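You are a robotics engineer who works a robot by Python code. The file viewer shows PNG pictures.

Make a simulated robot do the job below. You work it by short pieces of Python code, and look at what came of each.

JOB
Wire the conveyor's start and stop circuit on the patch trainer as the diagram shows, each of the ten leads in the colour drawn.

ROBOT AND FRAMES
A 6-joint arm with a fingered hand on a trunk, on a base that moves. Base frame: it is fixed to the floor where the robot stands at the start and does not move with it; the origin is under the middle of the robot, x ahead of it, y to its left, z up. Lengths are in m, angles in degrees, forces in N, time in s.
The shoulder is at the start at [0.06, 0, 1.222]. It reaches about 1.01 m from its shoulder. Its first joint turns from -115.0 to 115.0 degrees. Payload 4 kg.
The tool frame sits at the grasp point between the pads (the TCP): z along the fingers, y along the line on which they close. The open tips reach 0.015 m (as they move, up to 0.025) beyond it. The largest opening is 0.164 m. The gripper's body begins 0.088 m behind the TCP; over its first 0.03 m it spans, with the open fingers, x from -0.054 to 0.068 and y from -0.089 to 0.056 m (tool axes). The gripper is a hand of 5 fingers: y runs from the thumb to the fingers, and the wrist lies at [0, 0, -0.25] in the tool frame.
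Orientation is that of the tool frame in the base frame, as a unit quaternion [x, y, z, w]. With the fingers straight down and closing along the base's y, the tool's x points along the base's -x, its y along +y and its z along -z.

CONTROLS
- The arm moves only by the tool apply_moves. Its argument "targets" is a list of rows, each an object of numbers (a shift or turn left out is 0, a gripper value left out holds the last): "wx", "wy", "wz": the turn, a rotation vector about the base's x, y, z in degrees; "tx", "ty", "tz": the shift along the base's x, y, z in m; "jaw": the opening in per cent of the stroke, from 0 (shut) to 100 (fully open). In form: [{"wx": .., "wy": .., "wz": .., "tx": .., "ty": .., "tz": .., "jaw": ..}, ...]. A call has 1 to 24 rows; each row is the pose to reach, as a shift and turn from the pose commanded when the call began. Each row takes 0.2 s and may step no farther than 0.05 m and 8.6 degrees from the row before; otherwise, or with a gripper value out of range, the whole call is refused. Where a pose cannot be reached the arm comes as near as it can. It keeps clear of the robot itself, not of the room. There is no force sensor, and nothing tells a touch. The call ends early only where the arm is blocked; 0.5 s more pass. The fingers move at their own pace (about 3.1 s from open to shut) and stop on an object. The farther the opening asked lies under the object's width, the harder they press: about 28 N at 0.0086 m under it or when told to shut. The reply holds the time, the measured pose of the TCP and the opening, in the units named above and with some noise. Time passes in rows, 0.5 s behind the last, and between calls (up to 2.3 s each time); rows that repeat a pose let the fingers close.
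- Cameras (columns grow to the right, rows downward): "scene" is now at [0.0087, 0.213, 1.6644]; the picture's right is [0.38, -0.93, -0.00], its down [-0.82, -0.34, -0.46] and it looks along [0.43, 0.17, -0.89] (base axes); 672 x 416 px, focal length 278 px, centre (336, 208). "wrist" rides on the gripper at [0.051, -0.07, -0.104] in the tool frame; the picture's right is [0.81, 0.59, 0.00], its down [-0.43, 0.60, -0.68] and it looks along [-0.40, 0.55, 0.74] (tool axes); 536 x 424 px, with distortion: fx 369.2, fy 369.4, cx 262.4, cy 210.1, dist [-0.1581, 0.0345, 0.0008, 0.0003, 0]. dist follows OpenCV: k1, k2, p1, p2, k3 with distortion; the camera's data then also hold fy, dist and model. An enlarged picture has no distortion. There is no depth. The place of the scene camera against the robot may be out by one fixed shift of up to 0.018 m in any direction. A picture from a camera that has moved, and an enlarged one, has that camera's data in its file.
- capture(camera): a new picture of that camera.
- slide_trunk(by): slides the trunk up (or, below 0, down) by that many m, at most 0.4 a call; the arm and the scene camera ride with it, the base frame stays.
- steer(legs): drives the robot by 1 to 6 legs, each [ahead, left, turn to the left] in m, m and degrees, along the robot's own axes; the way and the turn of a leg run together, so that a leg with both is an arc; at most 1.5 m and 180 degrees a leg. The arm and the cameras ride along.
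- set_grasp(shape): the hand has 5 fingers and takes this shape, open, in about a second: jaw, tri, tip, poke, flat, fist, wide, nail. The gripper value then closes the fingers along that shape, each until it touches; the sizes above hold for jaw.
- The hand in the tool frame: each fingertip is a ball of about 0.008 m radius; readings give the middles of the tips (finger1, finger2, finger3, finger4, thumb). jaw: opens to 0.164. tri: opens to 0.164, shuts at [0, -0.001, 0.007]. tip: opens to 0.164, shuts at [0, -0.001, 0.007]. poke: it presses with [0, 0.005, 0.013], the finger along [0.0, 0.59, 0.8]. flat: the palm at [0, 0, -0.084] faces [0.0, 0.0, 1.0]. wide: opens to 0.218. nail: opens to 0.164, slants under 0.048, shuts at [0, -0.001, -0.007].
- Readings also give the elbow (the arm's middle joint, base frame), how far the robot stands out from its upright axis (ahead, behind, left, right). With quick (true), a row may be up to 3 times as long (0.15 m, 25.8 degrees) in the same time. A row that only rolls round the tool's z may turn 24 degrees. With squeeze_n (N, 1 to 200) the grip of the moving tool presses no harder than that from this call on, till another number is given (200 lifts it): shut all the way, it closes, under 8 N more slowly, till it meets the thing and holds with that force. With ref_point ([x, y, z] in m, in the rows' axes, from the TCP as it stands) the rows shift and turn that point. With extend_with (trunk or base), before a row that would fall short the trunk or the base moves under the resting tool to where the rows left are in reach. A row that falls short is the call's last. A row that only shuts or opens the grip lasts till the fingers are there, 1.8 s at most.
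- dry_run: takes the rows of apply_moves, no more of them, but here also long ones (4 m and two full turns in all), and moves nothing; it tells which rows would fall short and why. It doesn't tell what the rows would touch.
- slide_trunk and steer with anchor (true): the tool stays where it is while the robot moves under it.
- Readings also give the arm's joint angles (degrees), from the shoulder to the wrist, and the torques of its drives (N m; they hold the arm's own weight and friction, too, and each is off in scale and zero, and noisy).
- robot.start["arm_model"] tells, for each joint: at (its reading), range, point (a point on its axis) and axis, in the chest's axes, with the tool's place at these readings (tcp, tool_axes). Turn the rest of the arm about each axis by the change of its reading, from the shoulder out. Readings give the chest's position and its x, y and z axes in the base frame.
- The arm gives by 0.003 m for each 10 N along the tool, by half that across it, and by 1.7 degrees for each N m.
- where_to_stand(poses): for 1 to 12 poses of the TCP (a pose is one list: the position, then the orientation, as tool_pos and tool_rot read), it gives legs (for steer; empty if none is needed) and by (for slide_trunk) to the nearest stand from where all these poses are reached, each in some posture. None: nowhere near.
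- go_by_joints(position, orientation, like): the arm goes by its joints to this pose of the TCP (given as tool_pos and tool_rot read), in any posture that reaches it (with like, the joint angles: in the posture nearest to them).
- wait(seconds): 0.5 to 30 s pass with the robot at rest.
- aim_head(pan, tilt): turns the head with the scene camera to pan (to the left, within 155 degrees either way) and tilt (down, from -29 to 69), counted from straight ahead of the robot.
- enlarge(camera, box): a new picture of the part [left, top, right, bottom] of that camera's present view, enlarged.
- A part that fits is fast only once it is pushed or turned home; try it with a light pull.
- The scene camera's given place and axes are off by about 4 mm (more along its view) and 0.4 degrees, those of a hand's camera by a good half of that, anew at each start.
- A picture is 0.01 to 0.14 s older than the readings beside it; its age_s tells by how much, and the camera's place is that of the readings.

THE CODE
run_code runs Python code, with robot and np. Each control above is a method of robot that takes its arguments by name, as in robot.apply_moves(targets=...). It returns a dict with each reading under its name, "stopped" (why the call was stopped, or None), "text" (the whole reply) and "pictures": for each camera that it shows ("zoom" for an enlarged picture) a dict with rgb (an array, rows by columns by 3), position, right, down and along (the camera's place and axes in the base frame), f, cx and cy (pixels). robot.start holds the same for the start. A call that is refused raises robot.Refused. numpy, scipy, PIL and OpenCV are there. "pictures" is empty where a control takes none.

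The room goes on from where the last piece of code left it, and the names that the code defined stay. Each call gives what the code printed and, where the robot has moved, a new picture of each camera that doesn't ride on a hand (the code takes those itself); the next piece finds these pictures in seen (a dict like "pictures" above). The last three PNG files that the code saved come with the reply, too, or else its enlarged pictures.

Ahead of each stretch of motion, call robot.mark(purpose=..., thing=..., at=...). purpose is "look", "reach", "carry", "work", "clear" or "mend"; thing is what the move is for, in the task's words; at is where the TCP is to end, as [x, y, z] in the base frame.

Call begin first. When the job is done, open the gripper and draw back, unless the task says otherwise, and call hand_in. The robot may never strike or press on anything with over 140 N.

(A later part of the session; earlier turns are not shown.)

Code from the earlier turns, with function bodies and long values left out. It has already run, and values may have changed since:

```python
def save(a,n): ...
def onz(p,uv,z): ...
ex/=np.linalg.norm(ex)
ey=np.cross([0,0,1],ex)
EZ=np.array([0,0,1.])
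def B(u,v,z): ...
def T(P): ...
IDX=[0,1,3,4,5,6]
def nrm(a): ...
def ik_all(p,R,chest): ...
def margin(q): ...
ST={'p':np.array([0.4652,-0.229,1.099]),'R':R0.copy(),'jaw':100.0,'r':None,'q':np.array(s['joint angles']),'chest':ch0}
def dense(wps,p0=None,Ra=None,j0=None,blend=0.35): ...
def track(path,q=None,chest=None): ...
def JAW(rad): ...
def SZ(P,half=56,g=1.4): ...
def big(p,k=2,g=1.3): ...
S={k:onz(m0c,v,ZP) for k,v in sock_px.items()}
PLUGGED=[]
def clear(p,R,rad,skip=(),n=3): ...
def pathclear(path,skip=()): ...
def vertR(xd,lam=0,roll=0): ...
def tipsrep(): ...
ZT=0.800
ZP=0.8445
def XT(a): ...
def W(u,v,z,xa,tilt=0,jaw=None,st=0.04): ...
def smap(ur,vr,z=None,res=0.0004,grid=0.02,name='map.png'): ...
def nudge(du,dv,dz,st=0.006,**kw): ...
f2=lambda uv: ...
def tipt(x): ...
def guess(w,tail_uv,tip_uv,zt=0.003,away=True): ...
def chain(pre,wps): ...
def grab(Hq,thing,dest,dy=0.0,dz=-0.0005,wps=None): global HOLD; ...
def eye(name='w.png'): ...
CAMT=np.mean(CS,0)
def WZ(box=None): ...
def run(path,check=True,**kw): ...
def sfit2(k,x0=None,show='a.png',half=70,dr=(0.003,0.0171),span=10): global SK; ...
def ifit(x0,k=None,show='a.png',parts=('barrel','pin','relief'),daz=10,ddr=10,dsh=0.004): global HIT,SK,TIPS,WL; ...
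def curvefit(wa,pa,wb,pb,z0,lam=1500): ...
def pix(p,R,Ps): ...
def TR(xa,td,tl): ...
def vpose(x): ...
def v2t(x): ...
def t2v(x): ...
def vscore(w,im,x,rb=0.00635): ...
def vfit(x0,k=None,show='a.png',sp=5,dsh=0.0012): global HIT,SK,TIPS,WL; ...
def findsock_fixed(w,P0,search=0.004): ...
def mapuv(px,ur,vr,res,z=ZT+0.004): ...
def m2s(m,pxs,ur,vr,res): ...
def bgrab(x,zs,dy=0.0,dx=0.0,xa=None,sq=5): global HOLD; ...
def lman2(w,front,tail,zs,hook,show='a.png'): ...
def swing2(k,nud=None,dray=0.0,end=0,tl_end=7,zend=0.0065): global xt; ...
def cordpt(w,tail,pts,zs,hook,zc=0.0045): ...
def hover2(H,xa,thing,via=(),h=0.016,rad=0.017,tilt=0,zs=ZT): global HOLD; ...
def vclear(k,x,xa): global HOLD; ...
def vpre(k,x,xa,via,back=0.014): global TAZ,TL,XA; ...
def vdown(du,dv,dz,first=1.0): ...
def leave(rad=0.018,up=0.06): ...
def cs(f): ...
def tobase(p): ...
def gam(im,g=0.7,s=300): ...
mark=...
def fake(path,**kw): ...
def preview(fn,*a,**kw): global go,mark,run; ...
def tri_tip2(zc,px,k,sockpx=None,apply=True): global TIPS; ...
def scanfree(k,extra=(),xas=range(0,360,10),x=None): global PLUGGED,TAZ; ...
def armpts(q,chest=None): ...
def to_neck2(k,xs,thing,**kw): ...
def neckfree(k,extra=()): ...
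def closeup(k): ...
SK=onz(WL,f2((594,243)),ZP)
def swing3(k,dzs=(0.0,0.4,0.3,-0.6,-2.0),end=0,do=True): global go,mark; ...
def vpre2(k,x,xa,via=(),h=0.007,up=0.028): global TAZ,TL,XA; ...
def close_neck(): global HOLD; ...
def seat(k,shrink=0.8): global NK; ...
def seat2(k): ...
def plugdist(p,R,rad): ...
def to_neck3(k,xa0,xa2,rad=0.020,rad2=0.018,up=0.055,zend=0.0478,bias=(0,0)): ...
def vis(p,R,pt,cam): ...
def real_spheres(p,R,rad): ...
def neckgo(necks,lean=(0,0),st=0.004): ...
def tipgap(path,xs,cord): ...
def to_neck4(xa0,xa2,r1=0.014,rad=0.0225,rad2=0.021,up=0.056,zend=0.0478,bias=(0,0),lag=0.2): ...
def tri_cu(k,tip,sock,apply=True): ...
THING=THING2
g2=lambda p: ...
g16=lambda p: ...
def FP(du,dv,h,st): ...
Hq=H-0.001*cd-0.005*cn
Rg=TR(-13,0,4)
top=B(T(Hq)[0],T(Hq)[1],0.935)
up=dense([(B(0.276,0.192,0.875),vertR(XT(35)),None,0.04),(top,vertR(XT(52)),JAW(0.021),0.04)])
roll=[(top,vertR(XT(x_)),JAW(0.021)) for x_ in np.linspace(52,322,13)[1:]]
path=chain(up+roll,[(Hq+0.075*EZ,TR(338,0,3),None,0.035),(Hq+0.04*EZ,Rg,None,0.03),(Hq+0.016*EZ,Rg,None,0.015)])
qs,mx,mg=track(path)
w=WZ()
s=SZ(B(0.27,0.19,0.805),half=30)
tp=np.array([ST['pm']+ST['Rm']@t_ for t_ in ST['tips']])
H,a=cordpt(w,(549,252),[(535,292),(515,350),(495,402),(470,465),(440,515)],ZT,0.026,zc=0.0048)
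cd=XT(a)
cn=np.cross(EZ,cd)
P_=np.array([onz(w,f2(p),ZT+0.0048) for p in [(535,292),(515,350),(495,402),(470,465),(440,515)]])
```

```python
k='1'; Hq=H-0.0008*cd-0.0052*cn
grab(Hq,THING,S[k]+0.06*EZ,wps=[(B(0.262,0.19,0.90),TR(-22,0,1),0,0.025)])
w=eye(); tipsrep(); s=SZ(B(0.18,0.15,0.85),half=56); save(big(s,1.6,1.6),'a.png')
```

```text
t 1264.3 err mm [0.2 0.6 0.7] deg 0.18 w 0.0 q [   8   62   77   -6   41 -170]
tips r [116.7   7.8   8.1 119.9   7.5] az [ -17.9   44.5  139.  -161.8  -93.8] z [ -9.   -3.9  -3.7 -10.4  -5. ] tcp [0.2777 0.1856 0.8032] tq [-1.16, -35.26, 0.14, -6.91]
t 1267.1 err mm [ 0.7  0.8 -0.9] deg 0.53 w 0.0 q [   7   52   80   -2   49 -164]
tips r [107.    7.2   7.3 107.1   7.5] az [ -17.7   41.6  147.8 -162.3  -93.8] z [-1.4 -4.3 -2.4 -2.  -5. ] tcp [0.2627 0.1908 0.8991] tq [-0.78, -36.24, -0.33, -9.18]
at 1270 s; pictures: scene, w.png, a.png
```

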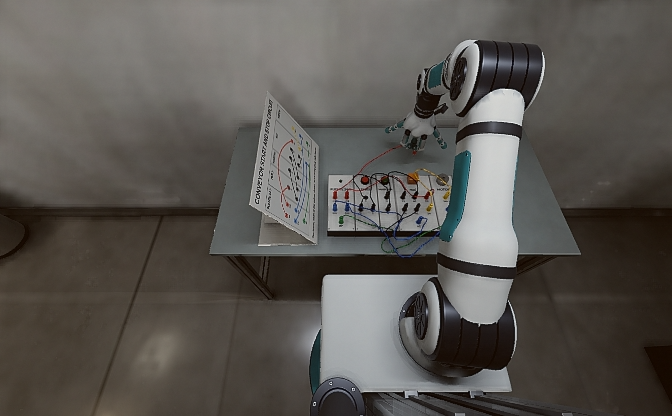

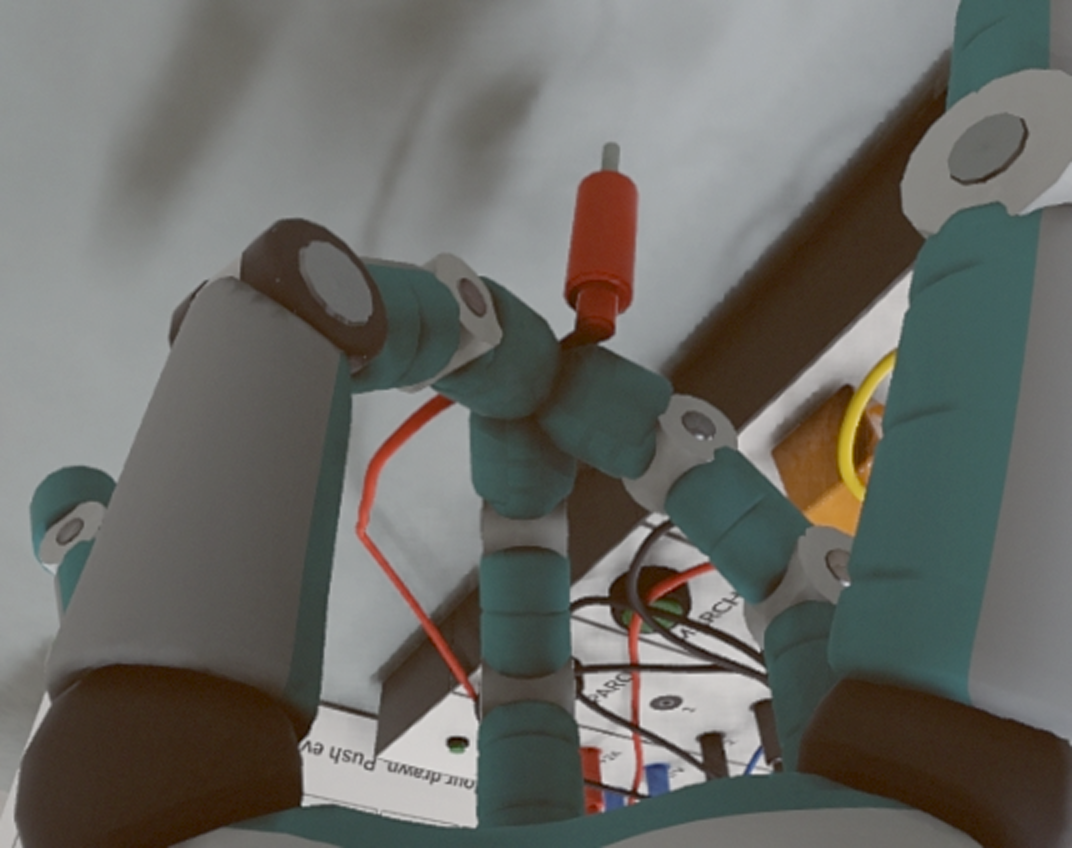

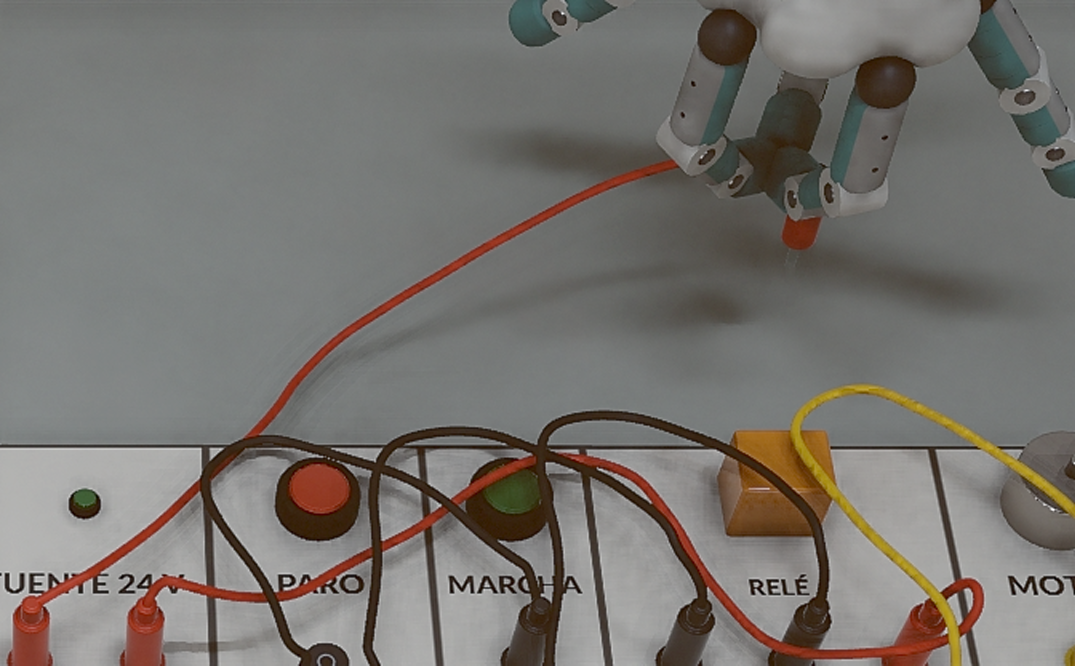

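```python
xt=vfit(guess(w,f2((595,328)),f2((612,144)),0.002,True),sp=8,dsh=0.0018)
x2=ifit(xt,show='b.png')
print([(xa,vclear(k,xt,xa)[0][:3]) for xa in range(250,300,5)])
```

```text
tail [14.9 -4.3 -0.4] droop,az [87.6  9. ] sc 0.91 lean 3.6 dir -27
tail [14.1 -0.6  5. ] droop,az [ 92.6 -11.7] sc 0.57 rb 6.51 lean 1.4 dir 175
[(250, (0.002, 'marcha', 'tip198')), (255, (0.0036, 'marcha', 'tip198')), (260, (0.0091, 'marcha', 'tip198')), (265, (0.0126, 'plug 2R', 'f-18')), (270, (0.0111, 'plug 2R', 'f-18')), (275, (0.0105, 'paro', 'tip198')), (280, (0.0079, 'paro', 'tip198')), (285, (0.0066, 'paro', 'tip198')), (290, (0.0065, 'paro', 'tip198')), (295, (0.0052, 'plug 4', 'tip-18'))]
at 1276 s; pictures: a.png, b.png
```

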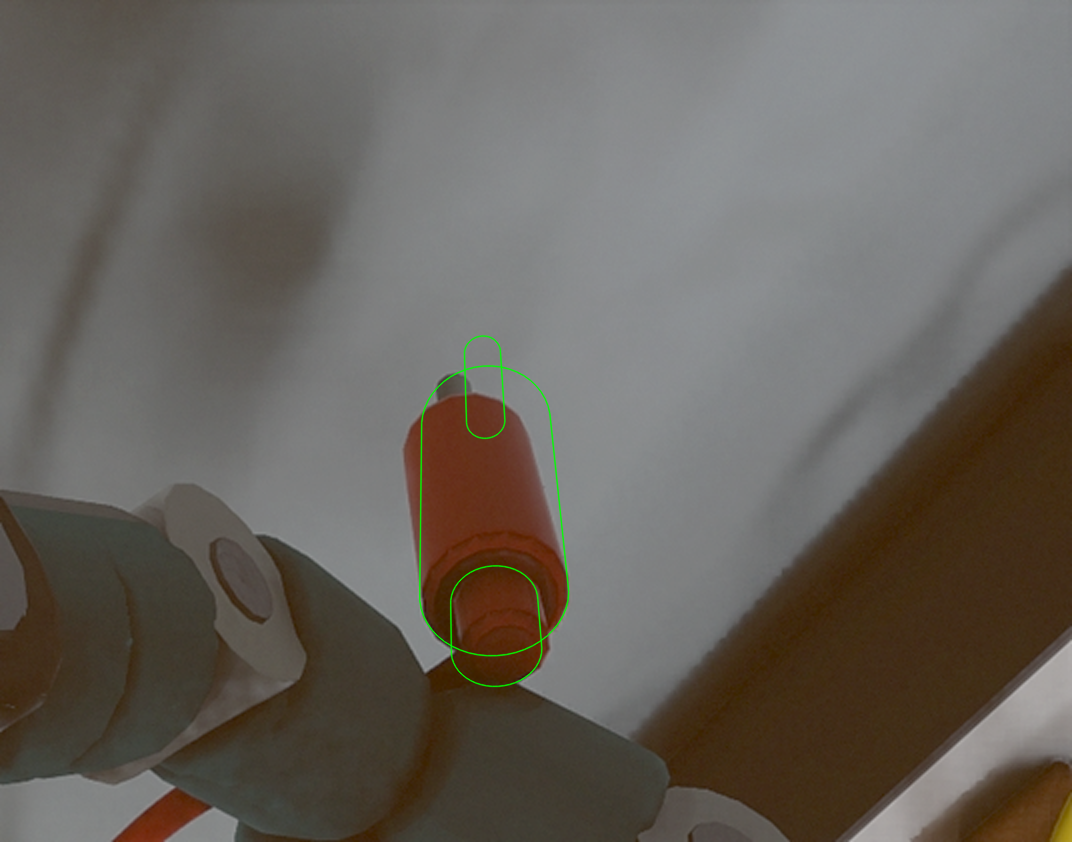

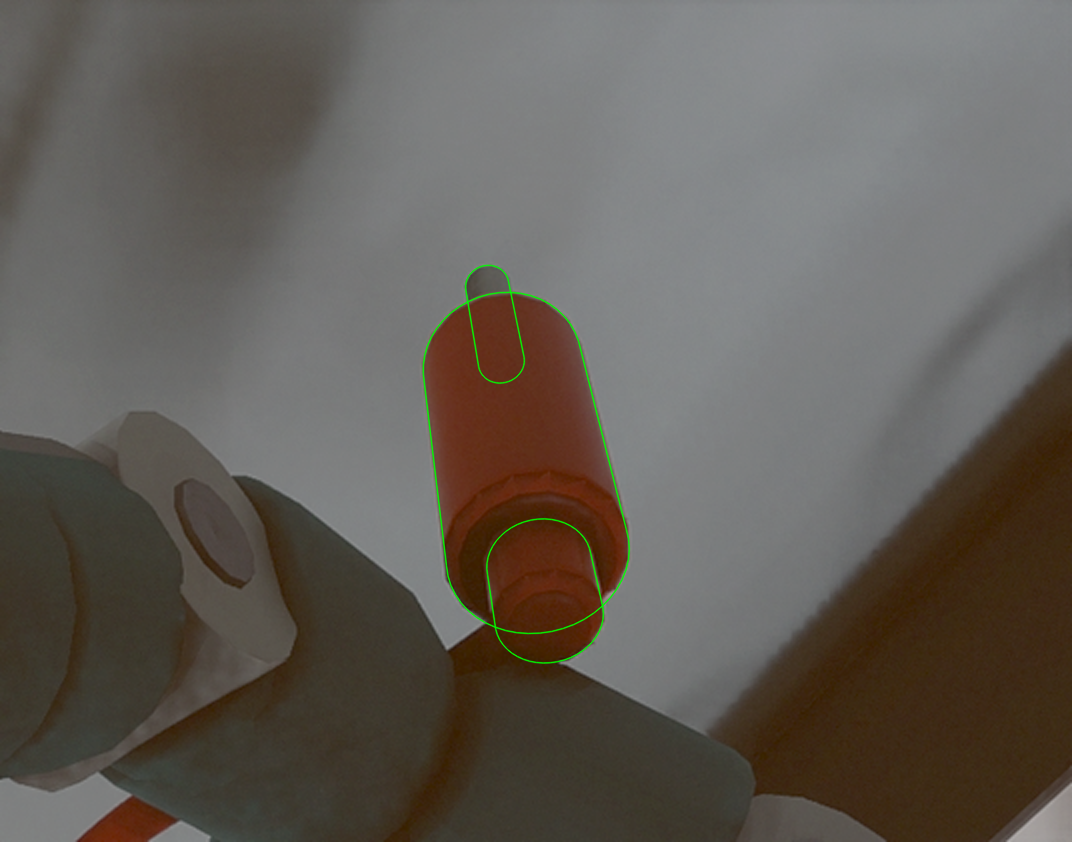

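```python
xt=np.array([0.0145,-0.002,0.0028,89.5,0.])
via=[W(0.225,0.18,0.965,322,st=0.028),W(0.155,0.135,0.995,297,st=0.028),W(0.103,0.06,0.985,276,st=0.025)]
vpre2(k,xt,270,via,h=0.009,up=0.055)
w=eye(); s2=SZ(B(0.08,0.04,0.87),half=45); save(big(s2,1.6,1.5),'b.png')
```

```text
[0.0909 0.0212 0.9103] 18 (np.float64(9.63003257652963), np.float64(14.11482892483437)) [((0.0248, 'plug 2R', 'tip-18'), 17), ((0.032, 'plug 2R', 'tip-18'), 16)] [(0.009, 'box', 17), (0.0188, 'box', 16)]
t 1279.8 err mm [-0.8  0.2  0.5] deg 0.36 w 0.0 q [-11  31 117   0  32 -79]
at 1283 s; pictures: scene, w.png, b.png
```

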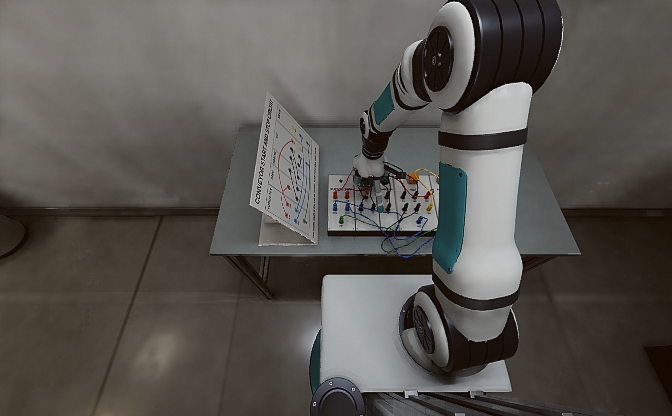

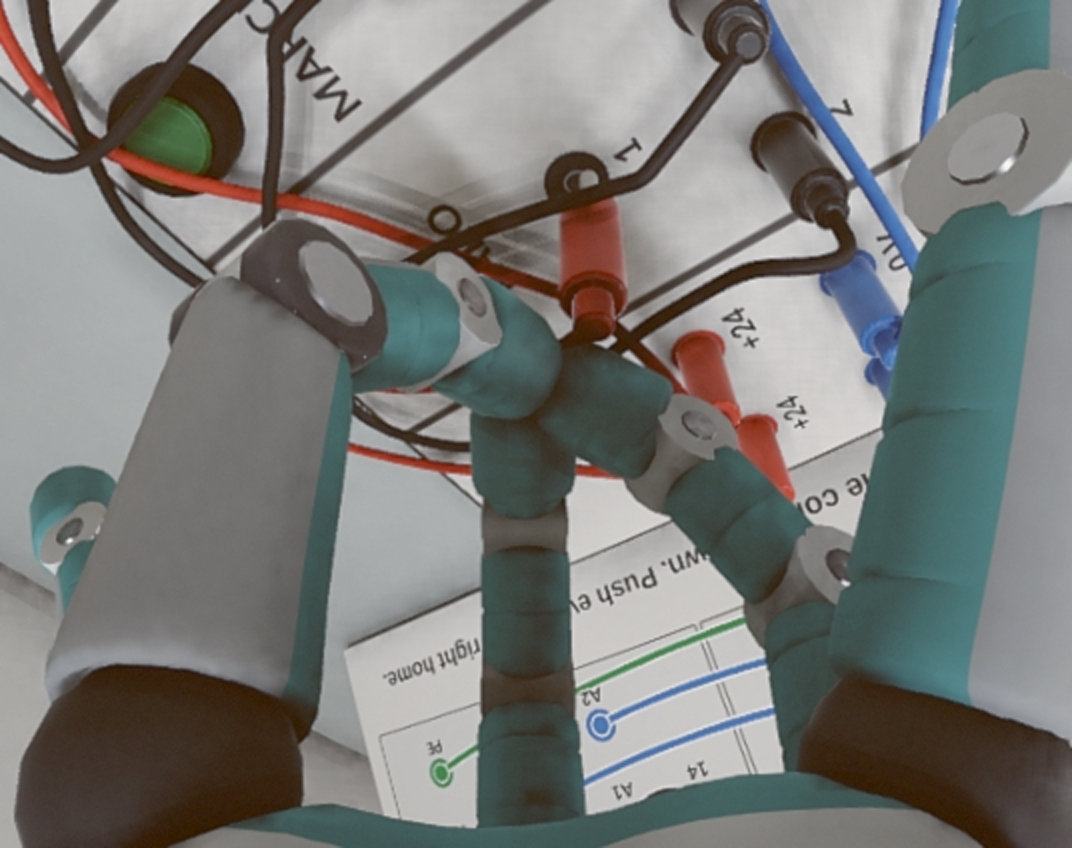

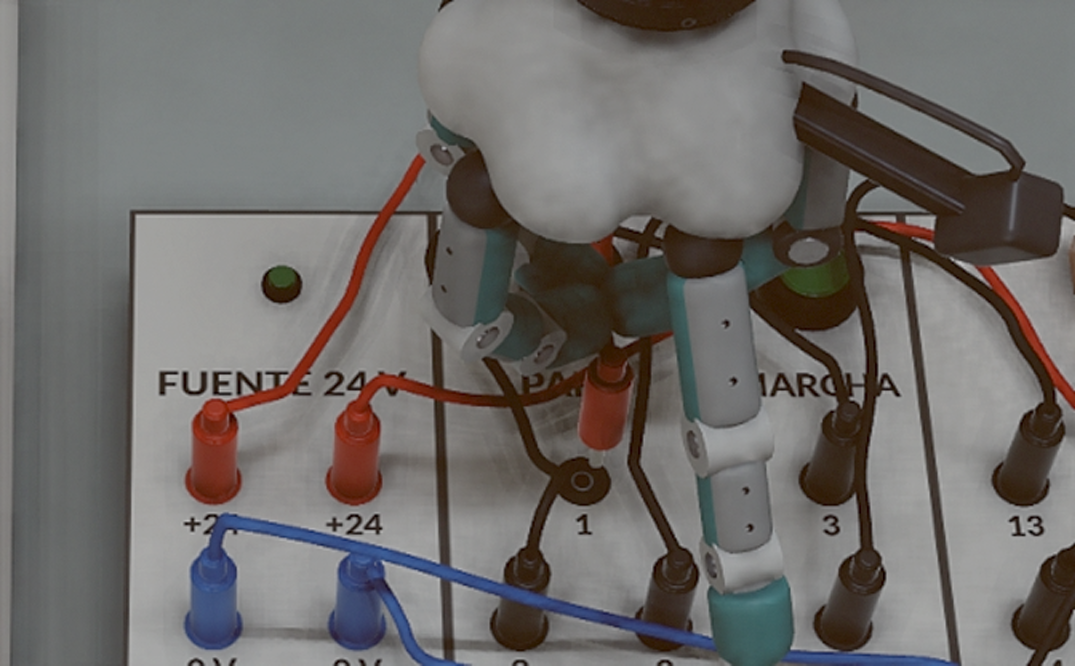

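```python
xt=vfit(xt,k,sp=5,dsh=0.0018); closeup(k); xt=vfit(xt,k,sp=3)
```

```text
tail [15.2 -3.7  1.2] droop,az [88.7 46.8] sc 1.27 lean 1.3 dir -123
 sock off [-1.   0.3] r 8.16 ok 0.58 | tip-sock [ 1.2 -1.7 13.1] ray hit-sock [-3.9  0.7] tcp-sock [-1.8 14.5 66.3]
tail [15.1 -3.   2.3] droop,az [89.  67.3] sc 1.28 lean 0.9 dir -138
 sock off [-1.   0.3] r 8.14 ok 0.58 | tip-sock [ 0.6 -1.2 12. ] ray hit-sock [-4.  1.] tcp-sock [-1.9 14.5 66.3]
at 1286 s; pictures: b.png, a.png
```

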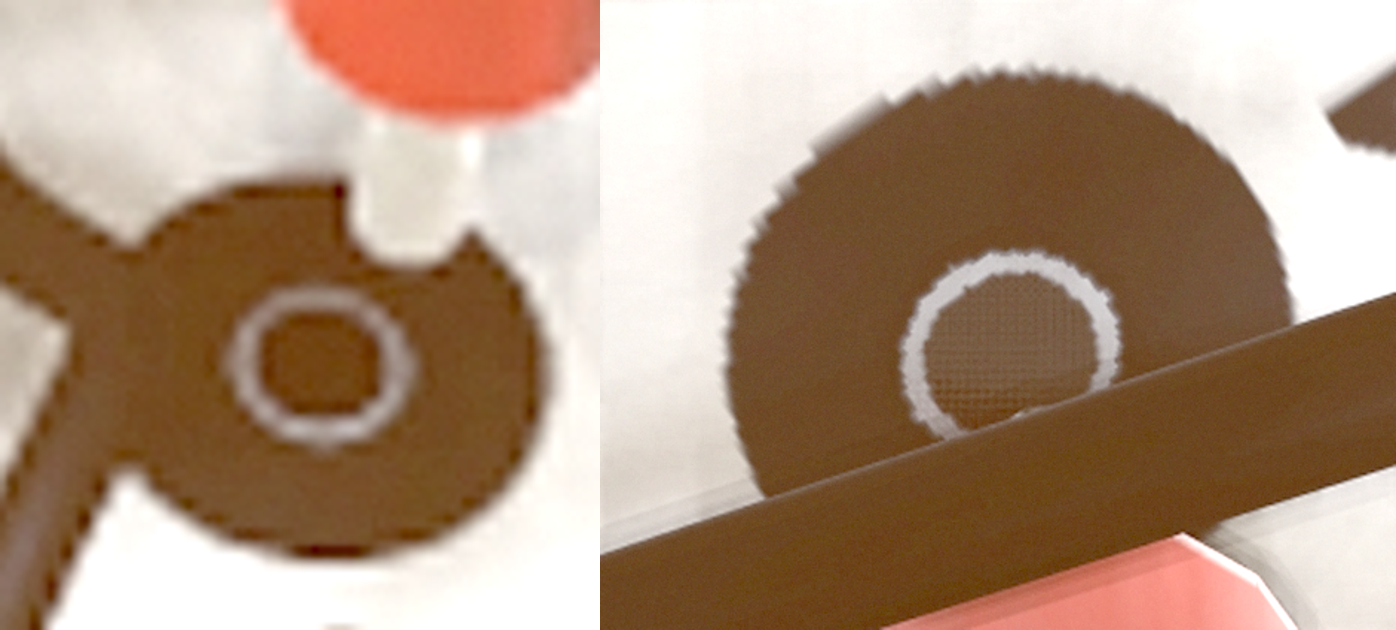

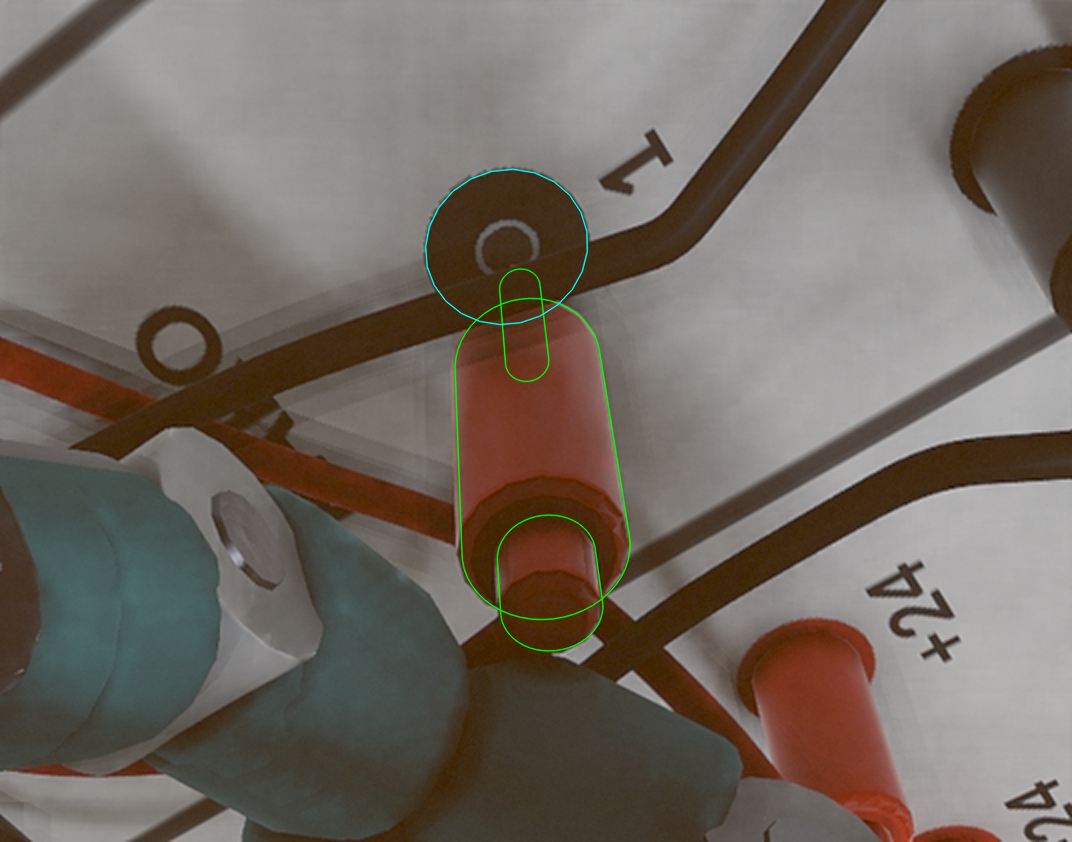

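```python
dr=tri_cu(k,(408,210),(320,365),apply=False)
```

```text
scene [ 1.7 -2.  13.4] wrist [ 1.4 -1.5 13.7] dray mm -1.9
at 1286 s; pictures: 3135_zoom.png
```

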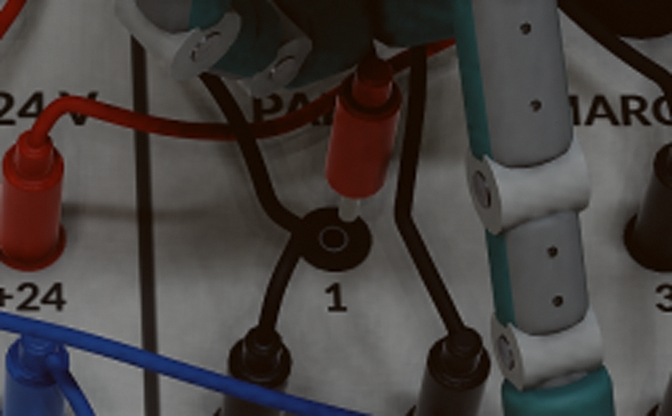

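```python
xt[:3]+=nrm(tipt(xt)-CAMT)*dr
mark('work',THING,ST['p']+0.001*(-1.3*ex+1.5*ey-16*EZ))
nudge(-1.2,1.4,-9.0,st=0.003)
xt=vfit(xt,k,sp=3,show=None); xt=vfit(xt,k,sp=3); closeup(k)
```

```text
t 1287.2 err mm [-0.3  1.2 -1.1] deg 0.40 w 0.0 q [-11  33 116   0  31 -79]
tail [15.1 -2.9  2.6] droop,az [88.9  4.5] sc 1.31 lean 1.4 dir -85
 sock off [-0.7  1. ] r 8.10 ok 0.61 | tip-sock [ 0.2 -0.3  1.3] ray hit-sock [ 0.3 -0.3] tcp-sock [-2.8 16.1 55.7]
tail [14.3 -1.8  4.5] droop,az [88.1 -2.9] sc 1.30 lean 2.2 dir -82
 sock off [-0.7  1. ] r 8.11 ok 0.61 | tip-sock [-0.7 -0.2 -0.6] ray hit-sock [ 0.3 -0.6] tcp-sock [-2.8 16.1 55.7]
at 1288 s; pictures: scene, a.png, b.png
```

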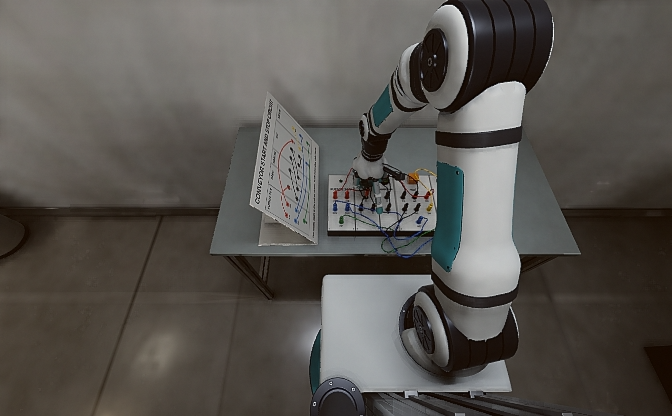

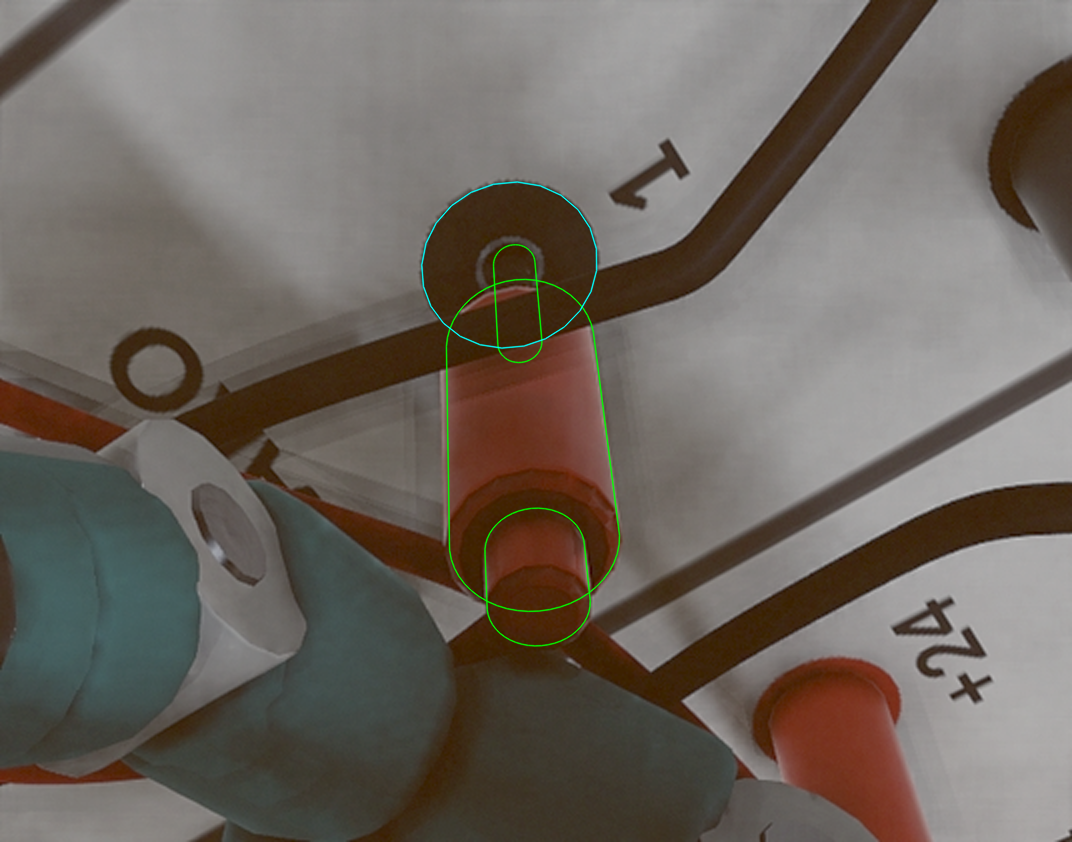

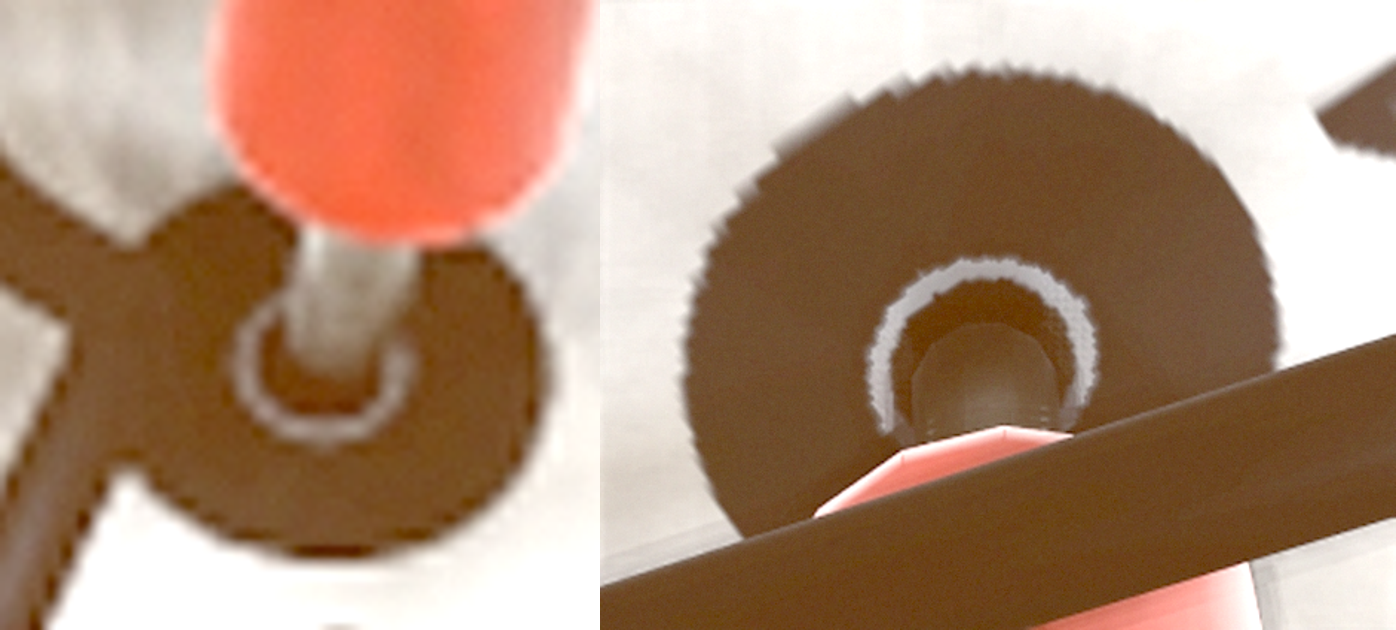

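```python
nudge(0,0,-6.5,st=0.002)
closeup(k); xs=sfit2(k,dr=(0.001,0.006),span=8); w=eye()
```

```text
t 1289.4 err mm [0.5 1.3 1.2] deg 0.33 w 0.0 q [-11  33 116   0  30 -79]
depth 1.0 lean [-3.   0.1] sc 1.41 r 8.16 ok 0.61 | rear-sock [ 2.5 -0.1 44.9] tcp-sock [-2.2 15.9 51.5] neck in tool [16.  -4.9  3. ]
at 1289 s; pictures: scene, b.png, a.png, w.png
```

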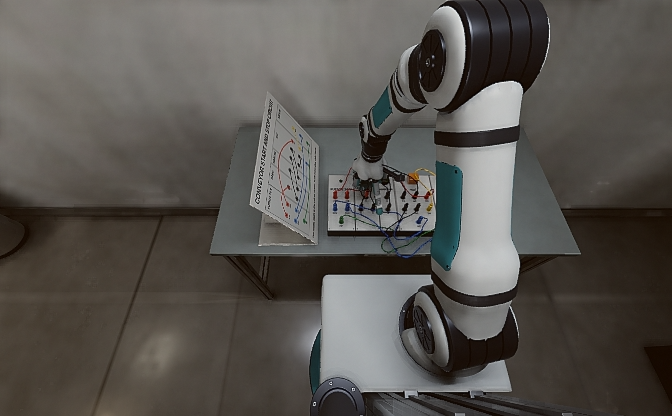

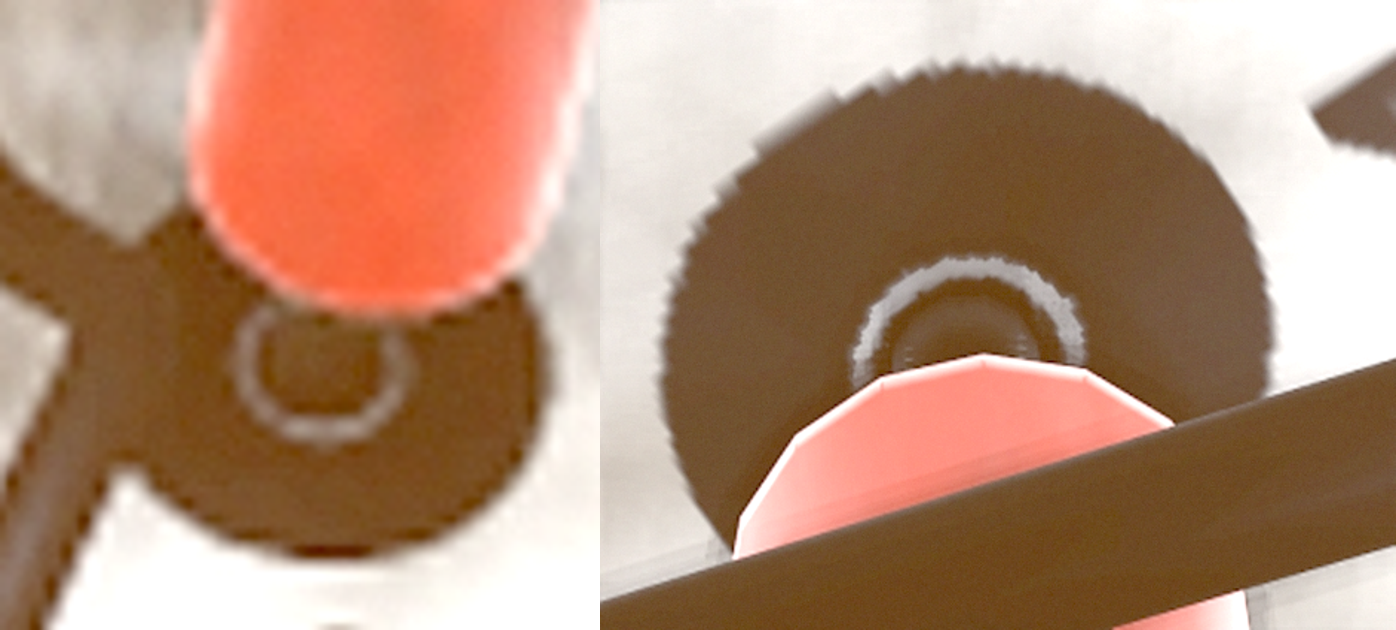

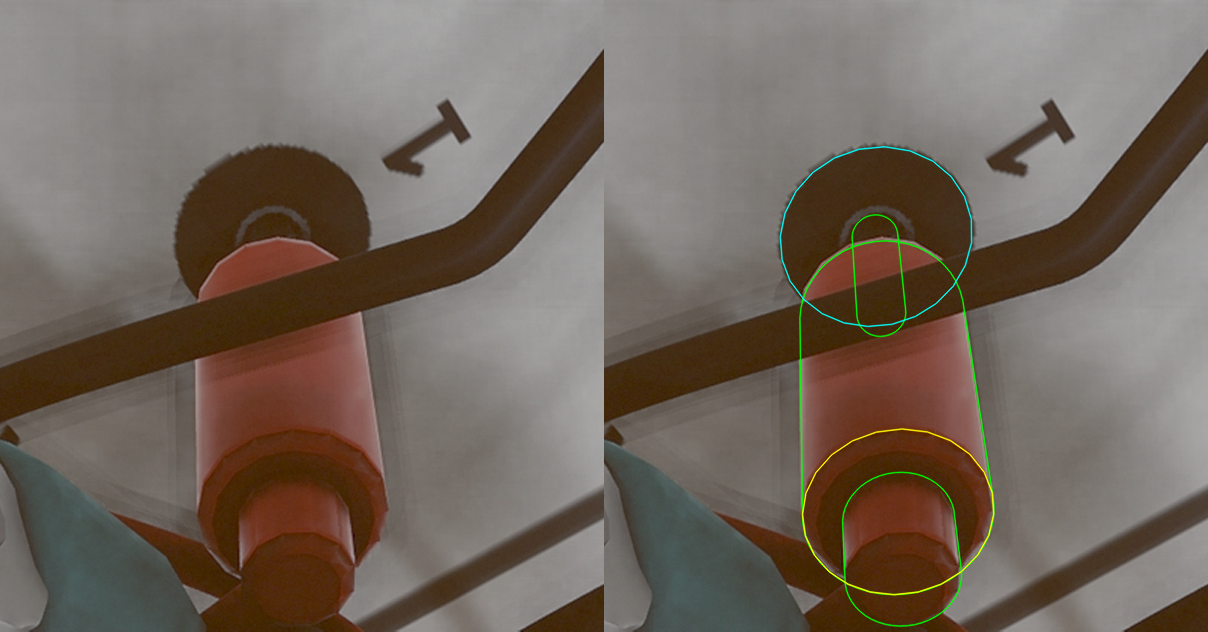

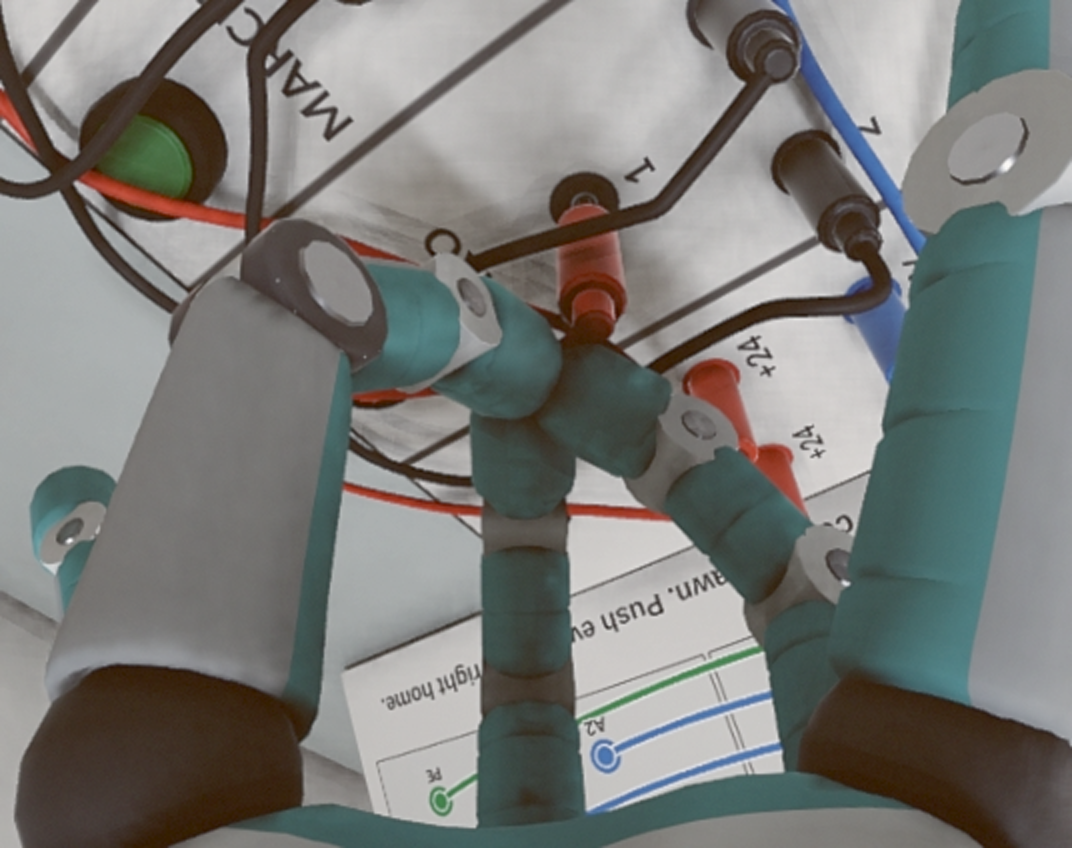

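```python
nudge(-1.2,0,-3.0,st=0.002)
xs=sfit2(k,dr=(0.001,0.006),span=8)
HOLD=False; off=ST['p']-ST['pm']; t_=(T(ST['pm'])-T(SK))*1000
cord=np.array([[1,0,51],t_,t_+[-3,32,-2]],float)
pth=to_neck4(270,271,r1=0.016,bias=(0.3,0.8),lag=0.1,rad=0.0215,rad2=0.021,up=0.052,zend=0.0483)
g=tipgap([(p_-off,R_,j_) for p_,R_,j_ in pth],xs,cord); print(g)
if xs[0]>0.0008 and np.hypot(*xs[1:])<6 and g[1:].min()>2 and pathclear(pth)[0][0][0]>0.001:
    mark('reach',THING,pth[-1][0]); run(pth); XA=271
    xs=sfit2(k,dr=(0.001,0.006),span=14); w=eye()
else: HOLD=True
```

```text
t 1290.1 err mm [0.2 1.  0.4] deg 0.31 w 0.0 q [-11  34 116   0  30 -79]
depth 1.7 lean [-2.9 -0.2] sc 1.34 r 8.14 ok 0.64 | rear-sock [ 2.4  0.2 44.2] tcp-sock [-2.9 15.9 47.7] neck in tool [15.7 -5.4 -0.2]
[[-3.1, 14.9, 47.3], [-2.7, 13.2, 50.3], [-2.0, 9.8, 51.6], [-1.3, 6.5, 51.2], [-0.6, 3.2, 49.5], [0.1, -0.2, 47.9]] [((0.0203, 'plug 2L', 'f54'), 5), ((0.024, 'plug 2L', 'f54'), 4)] (np.float64(0.6804187130694856), np.float64(28.168300431421628))
[[ 5.   5.8  5.3  5.1 16.8  2.3]
 [ 6.5  9.7  7.1  8.9 19.1  5.2]
 [ 6.3 11.1  7.5 10.5 17.5  5.9]
 [ 5.4 11.2  7.3 10.8 14.6  5.6]
 [ 4.8 11.6  7.6 11.6 11.8  5.6]
 [ 4.6 11.8  8.  12.5  8.7  5.1]]
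t 1292.4 err mm [-0.2  0.9  1.1] deg 0.45 w 0.0274 q [-11  32 119   0  29 -79]
depth 1.7 lean [-2.3  0.9] sc 1.40 r 8.12 ok 0.67 | rear-sock [ 1.9 -0.8 44.3] tcp-sock [-0.5  1.9 49. ] neck in tool [ 2.7 -2.6  1.1]
at 1292 s; pictures: scene, a.png, w.png
```

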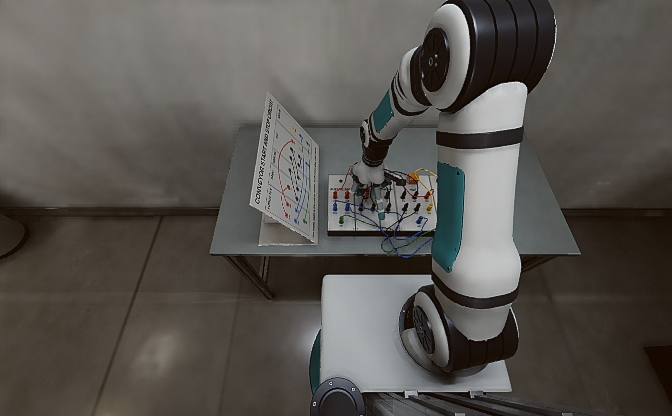

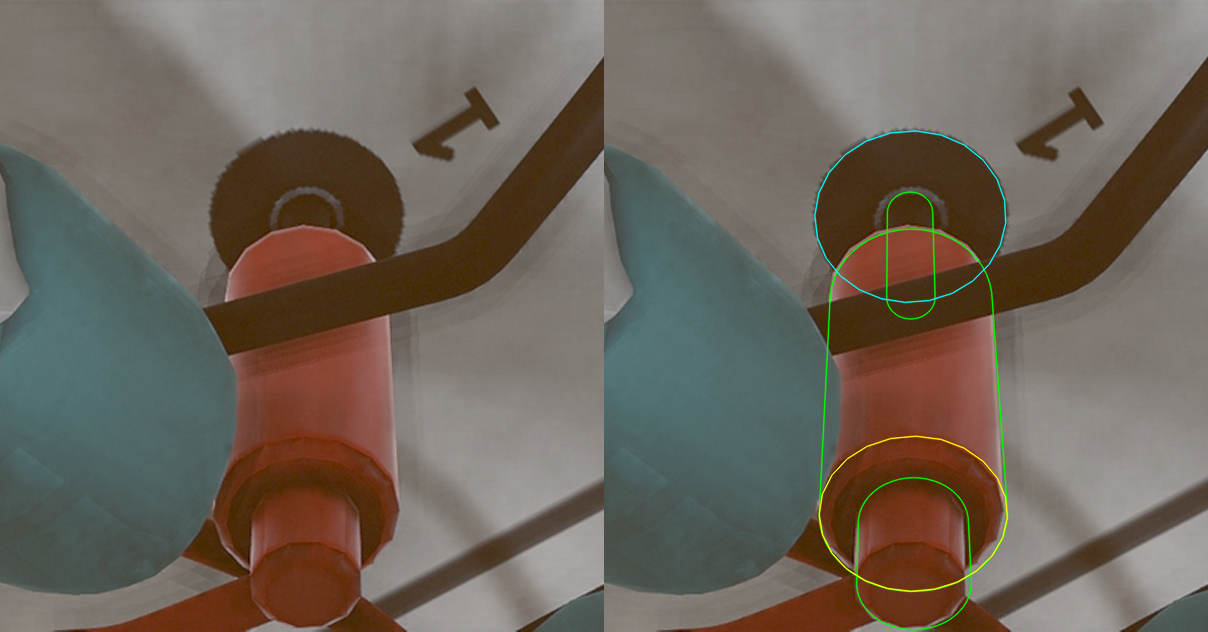

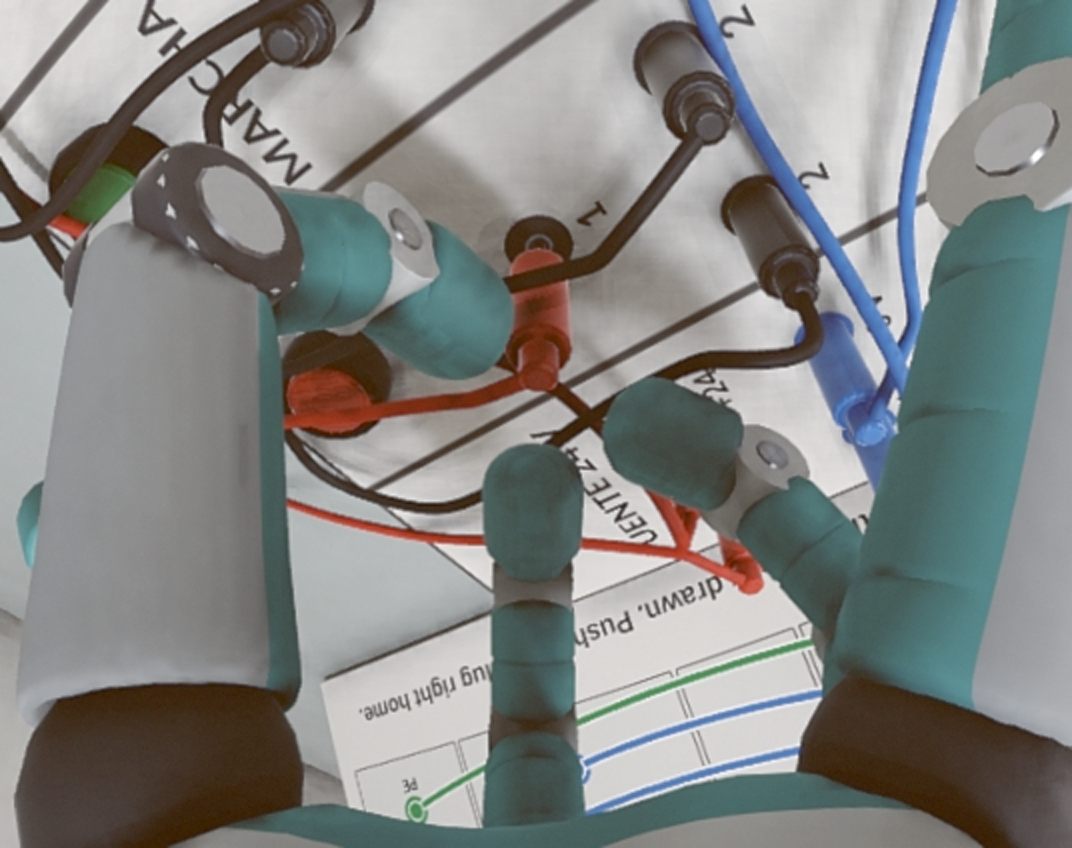

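```python
ok=seat(k,shrink=0.85); w=eye()
```

```text
t 1293.5 err mm [1.8 1.9 0.2] deg 0.48 w 0.0024 q [-11  32 119   0  28 -80]
cup [0.5 1. ] r 10.0 z -6.5 off socket [ 2.7 -0.2] height 46.4
cup [0.5 1. ] r 10.0 z -6.5 off socket [ 1.4 -0.9] height 46.4
t 1295.6 err mm [-0.   1.3  9. ] deg 0.44 w 0.0 q [-11  34 119   0  27 -79]
cup [-0.7  0.7] r 8.8 z -6.0 off socket [-1.6  0.7] height 35.8
[-0.4  0.4  0. ] 0.008012141540382905 0.75
at 1296 s; pictures: scene, a.png, w.png
```

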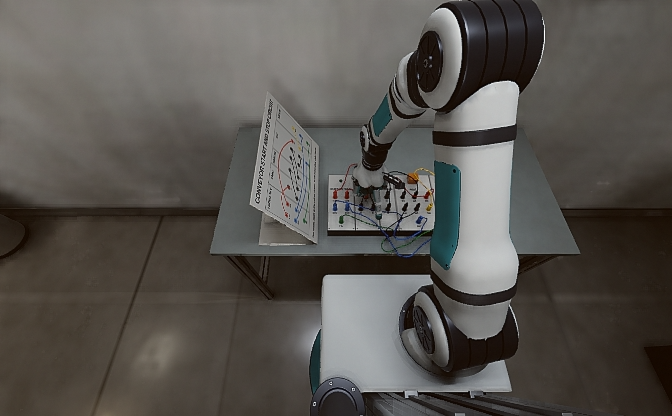

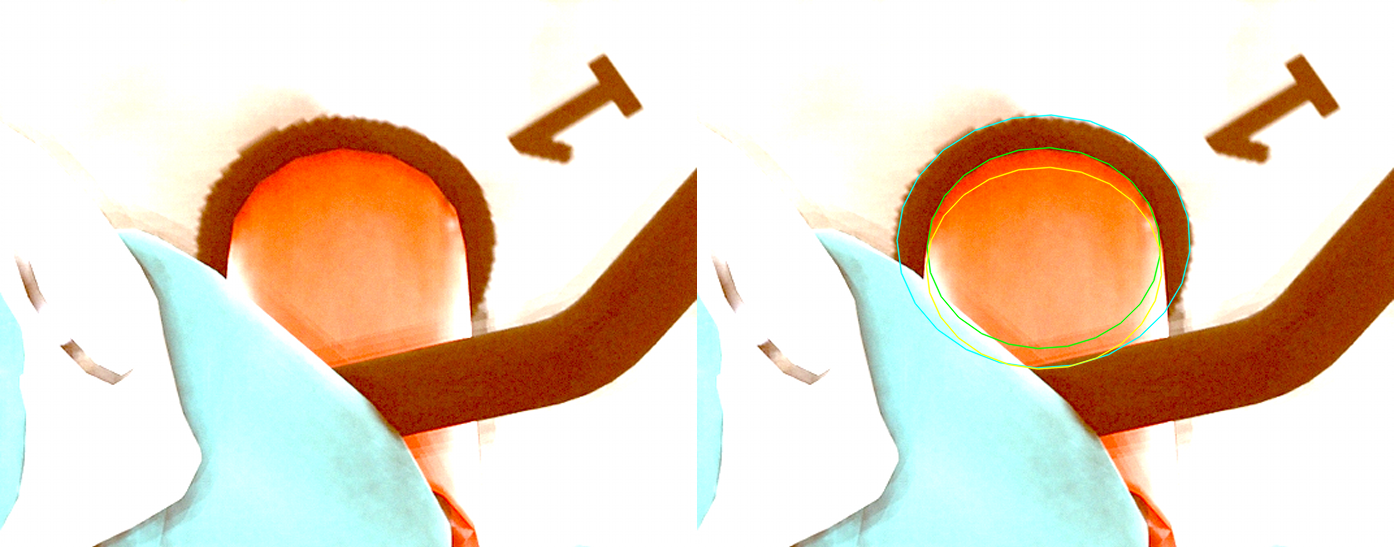

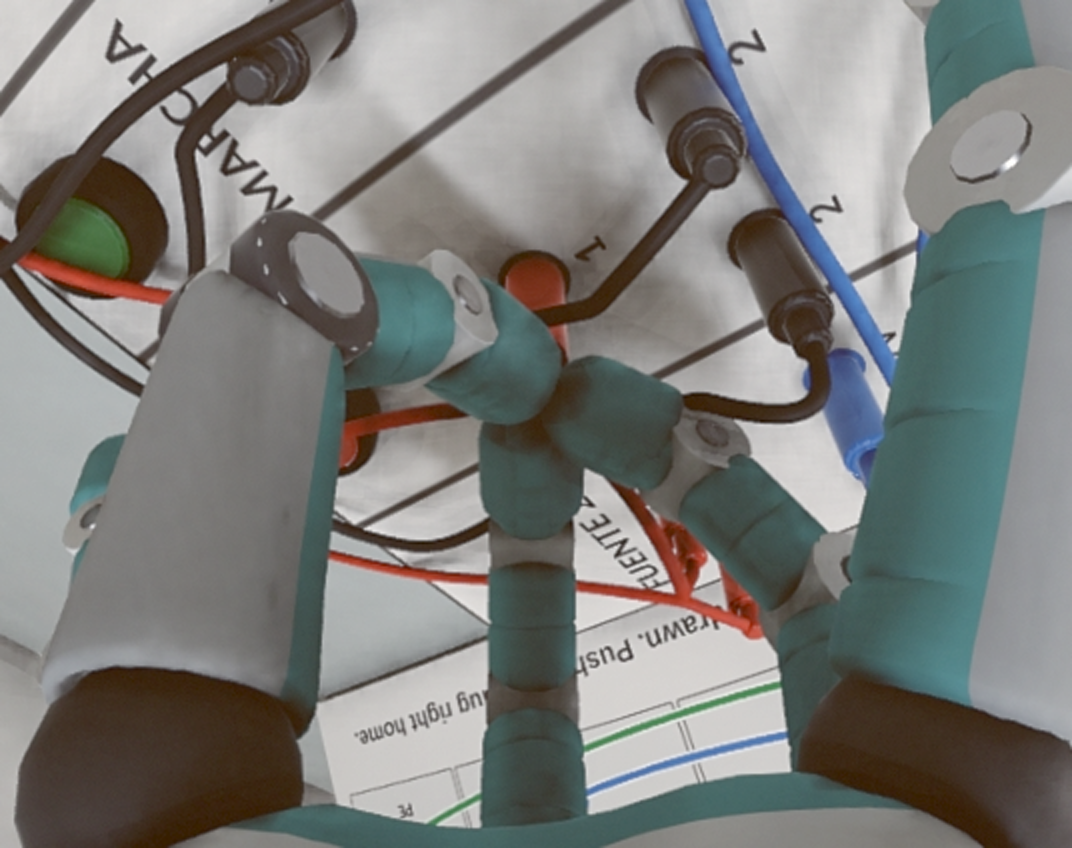

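```python
PLUGGED.append(k); HOLD=False
pre=leave()
wps=[W(0.13,0.0,1.01,268,jaw=20),W(0.35,-0.04,1.07,255,jaw=60,st=0.045),W(0.56,-0.10,1.08,240,jaw=100,st=0.045)]
path=chain(pre,wps); print(len(path),track(path)[1:],pathclear(path[len(pre):]))
mark('clear',THING,wps[-1][0]); run(path)
m=smap((-0.07,0.44),(-0.22,0.22),z=ZP+0.015,res=0.0004)
```

```text
18 (np.float64(5.854722874539308), np.float64(23.57624325139301)) [((0.0821, 'plug 1', 'tip126'), 0), ((0.1106, 'plug 3', 'tip270'), 1)]
t 1300.5 err mm [-2.5  0.2 -0.2] deg 0.41 w 0.1261 q [  49   18  106    0   56 -108]
at 1301 s; pictures: scene, map.png
```

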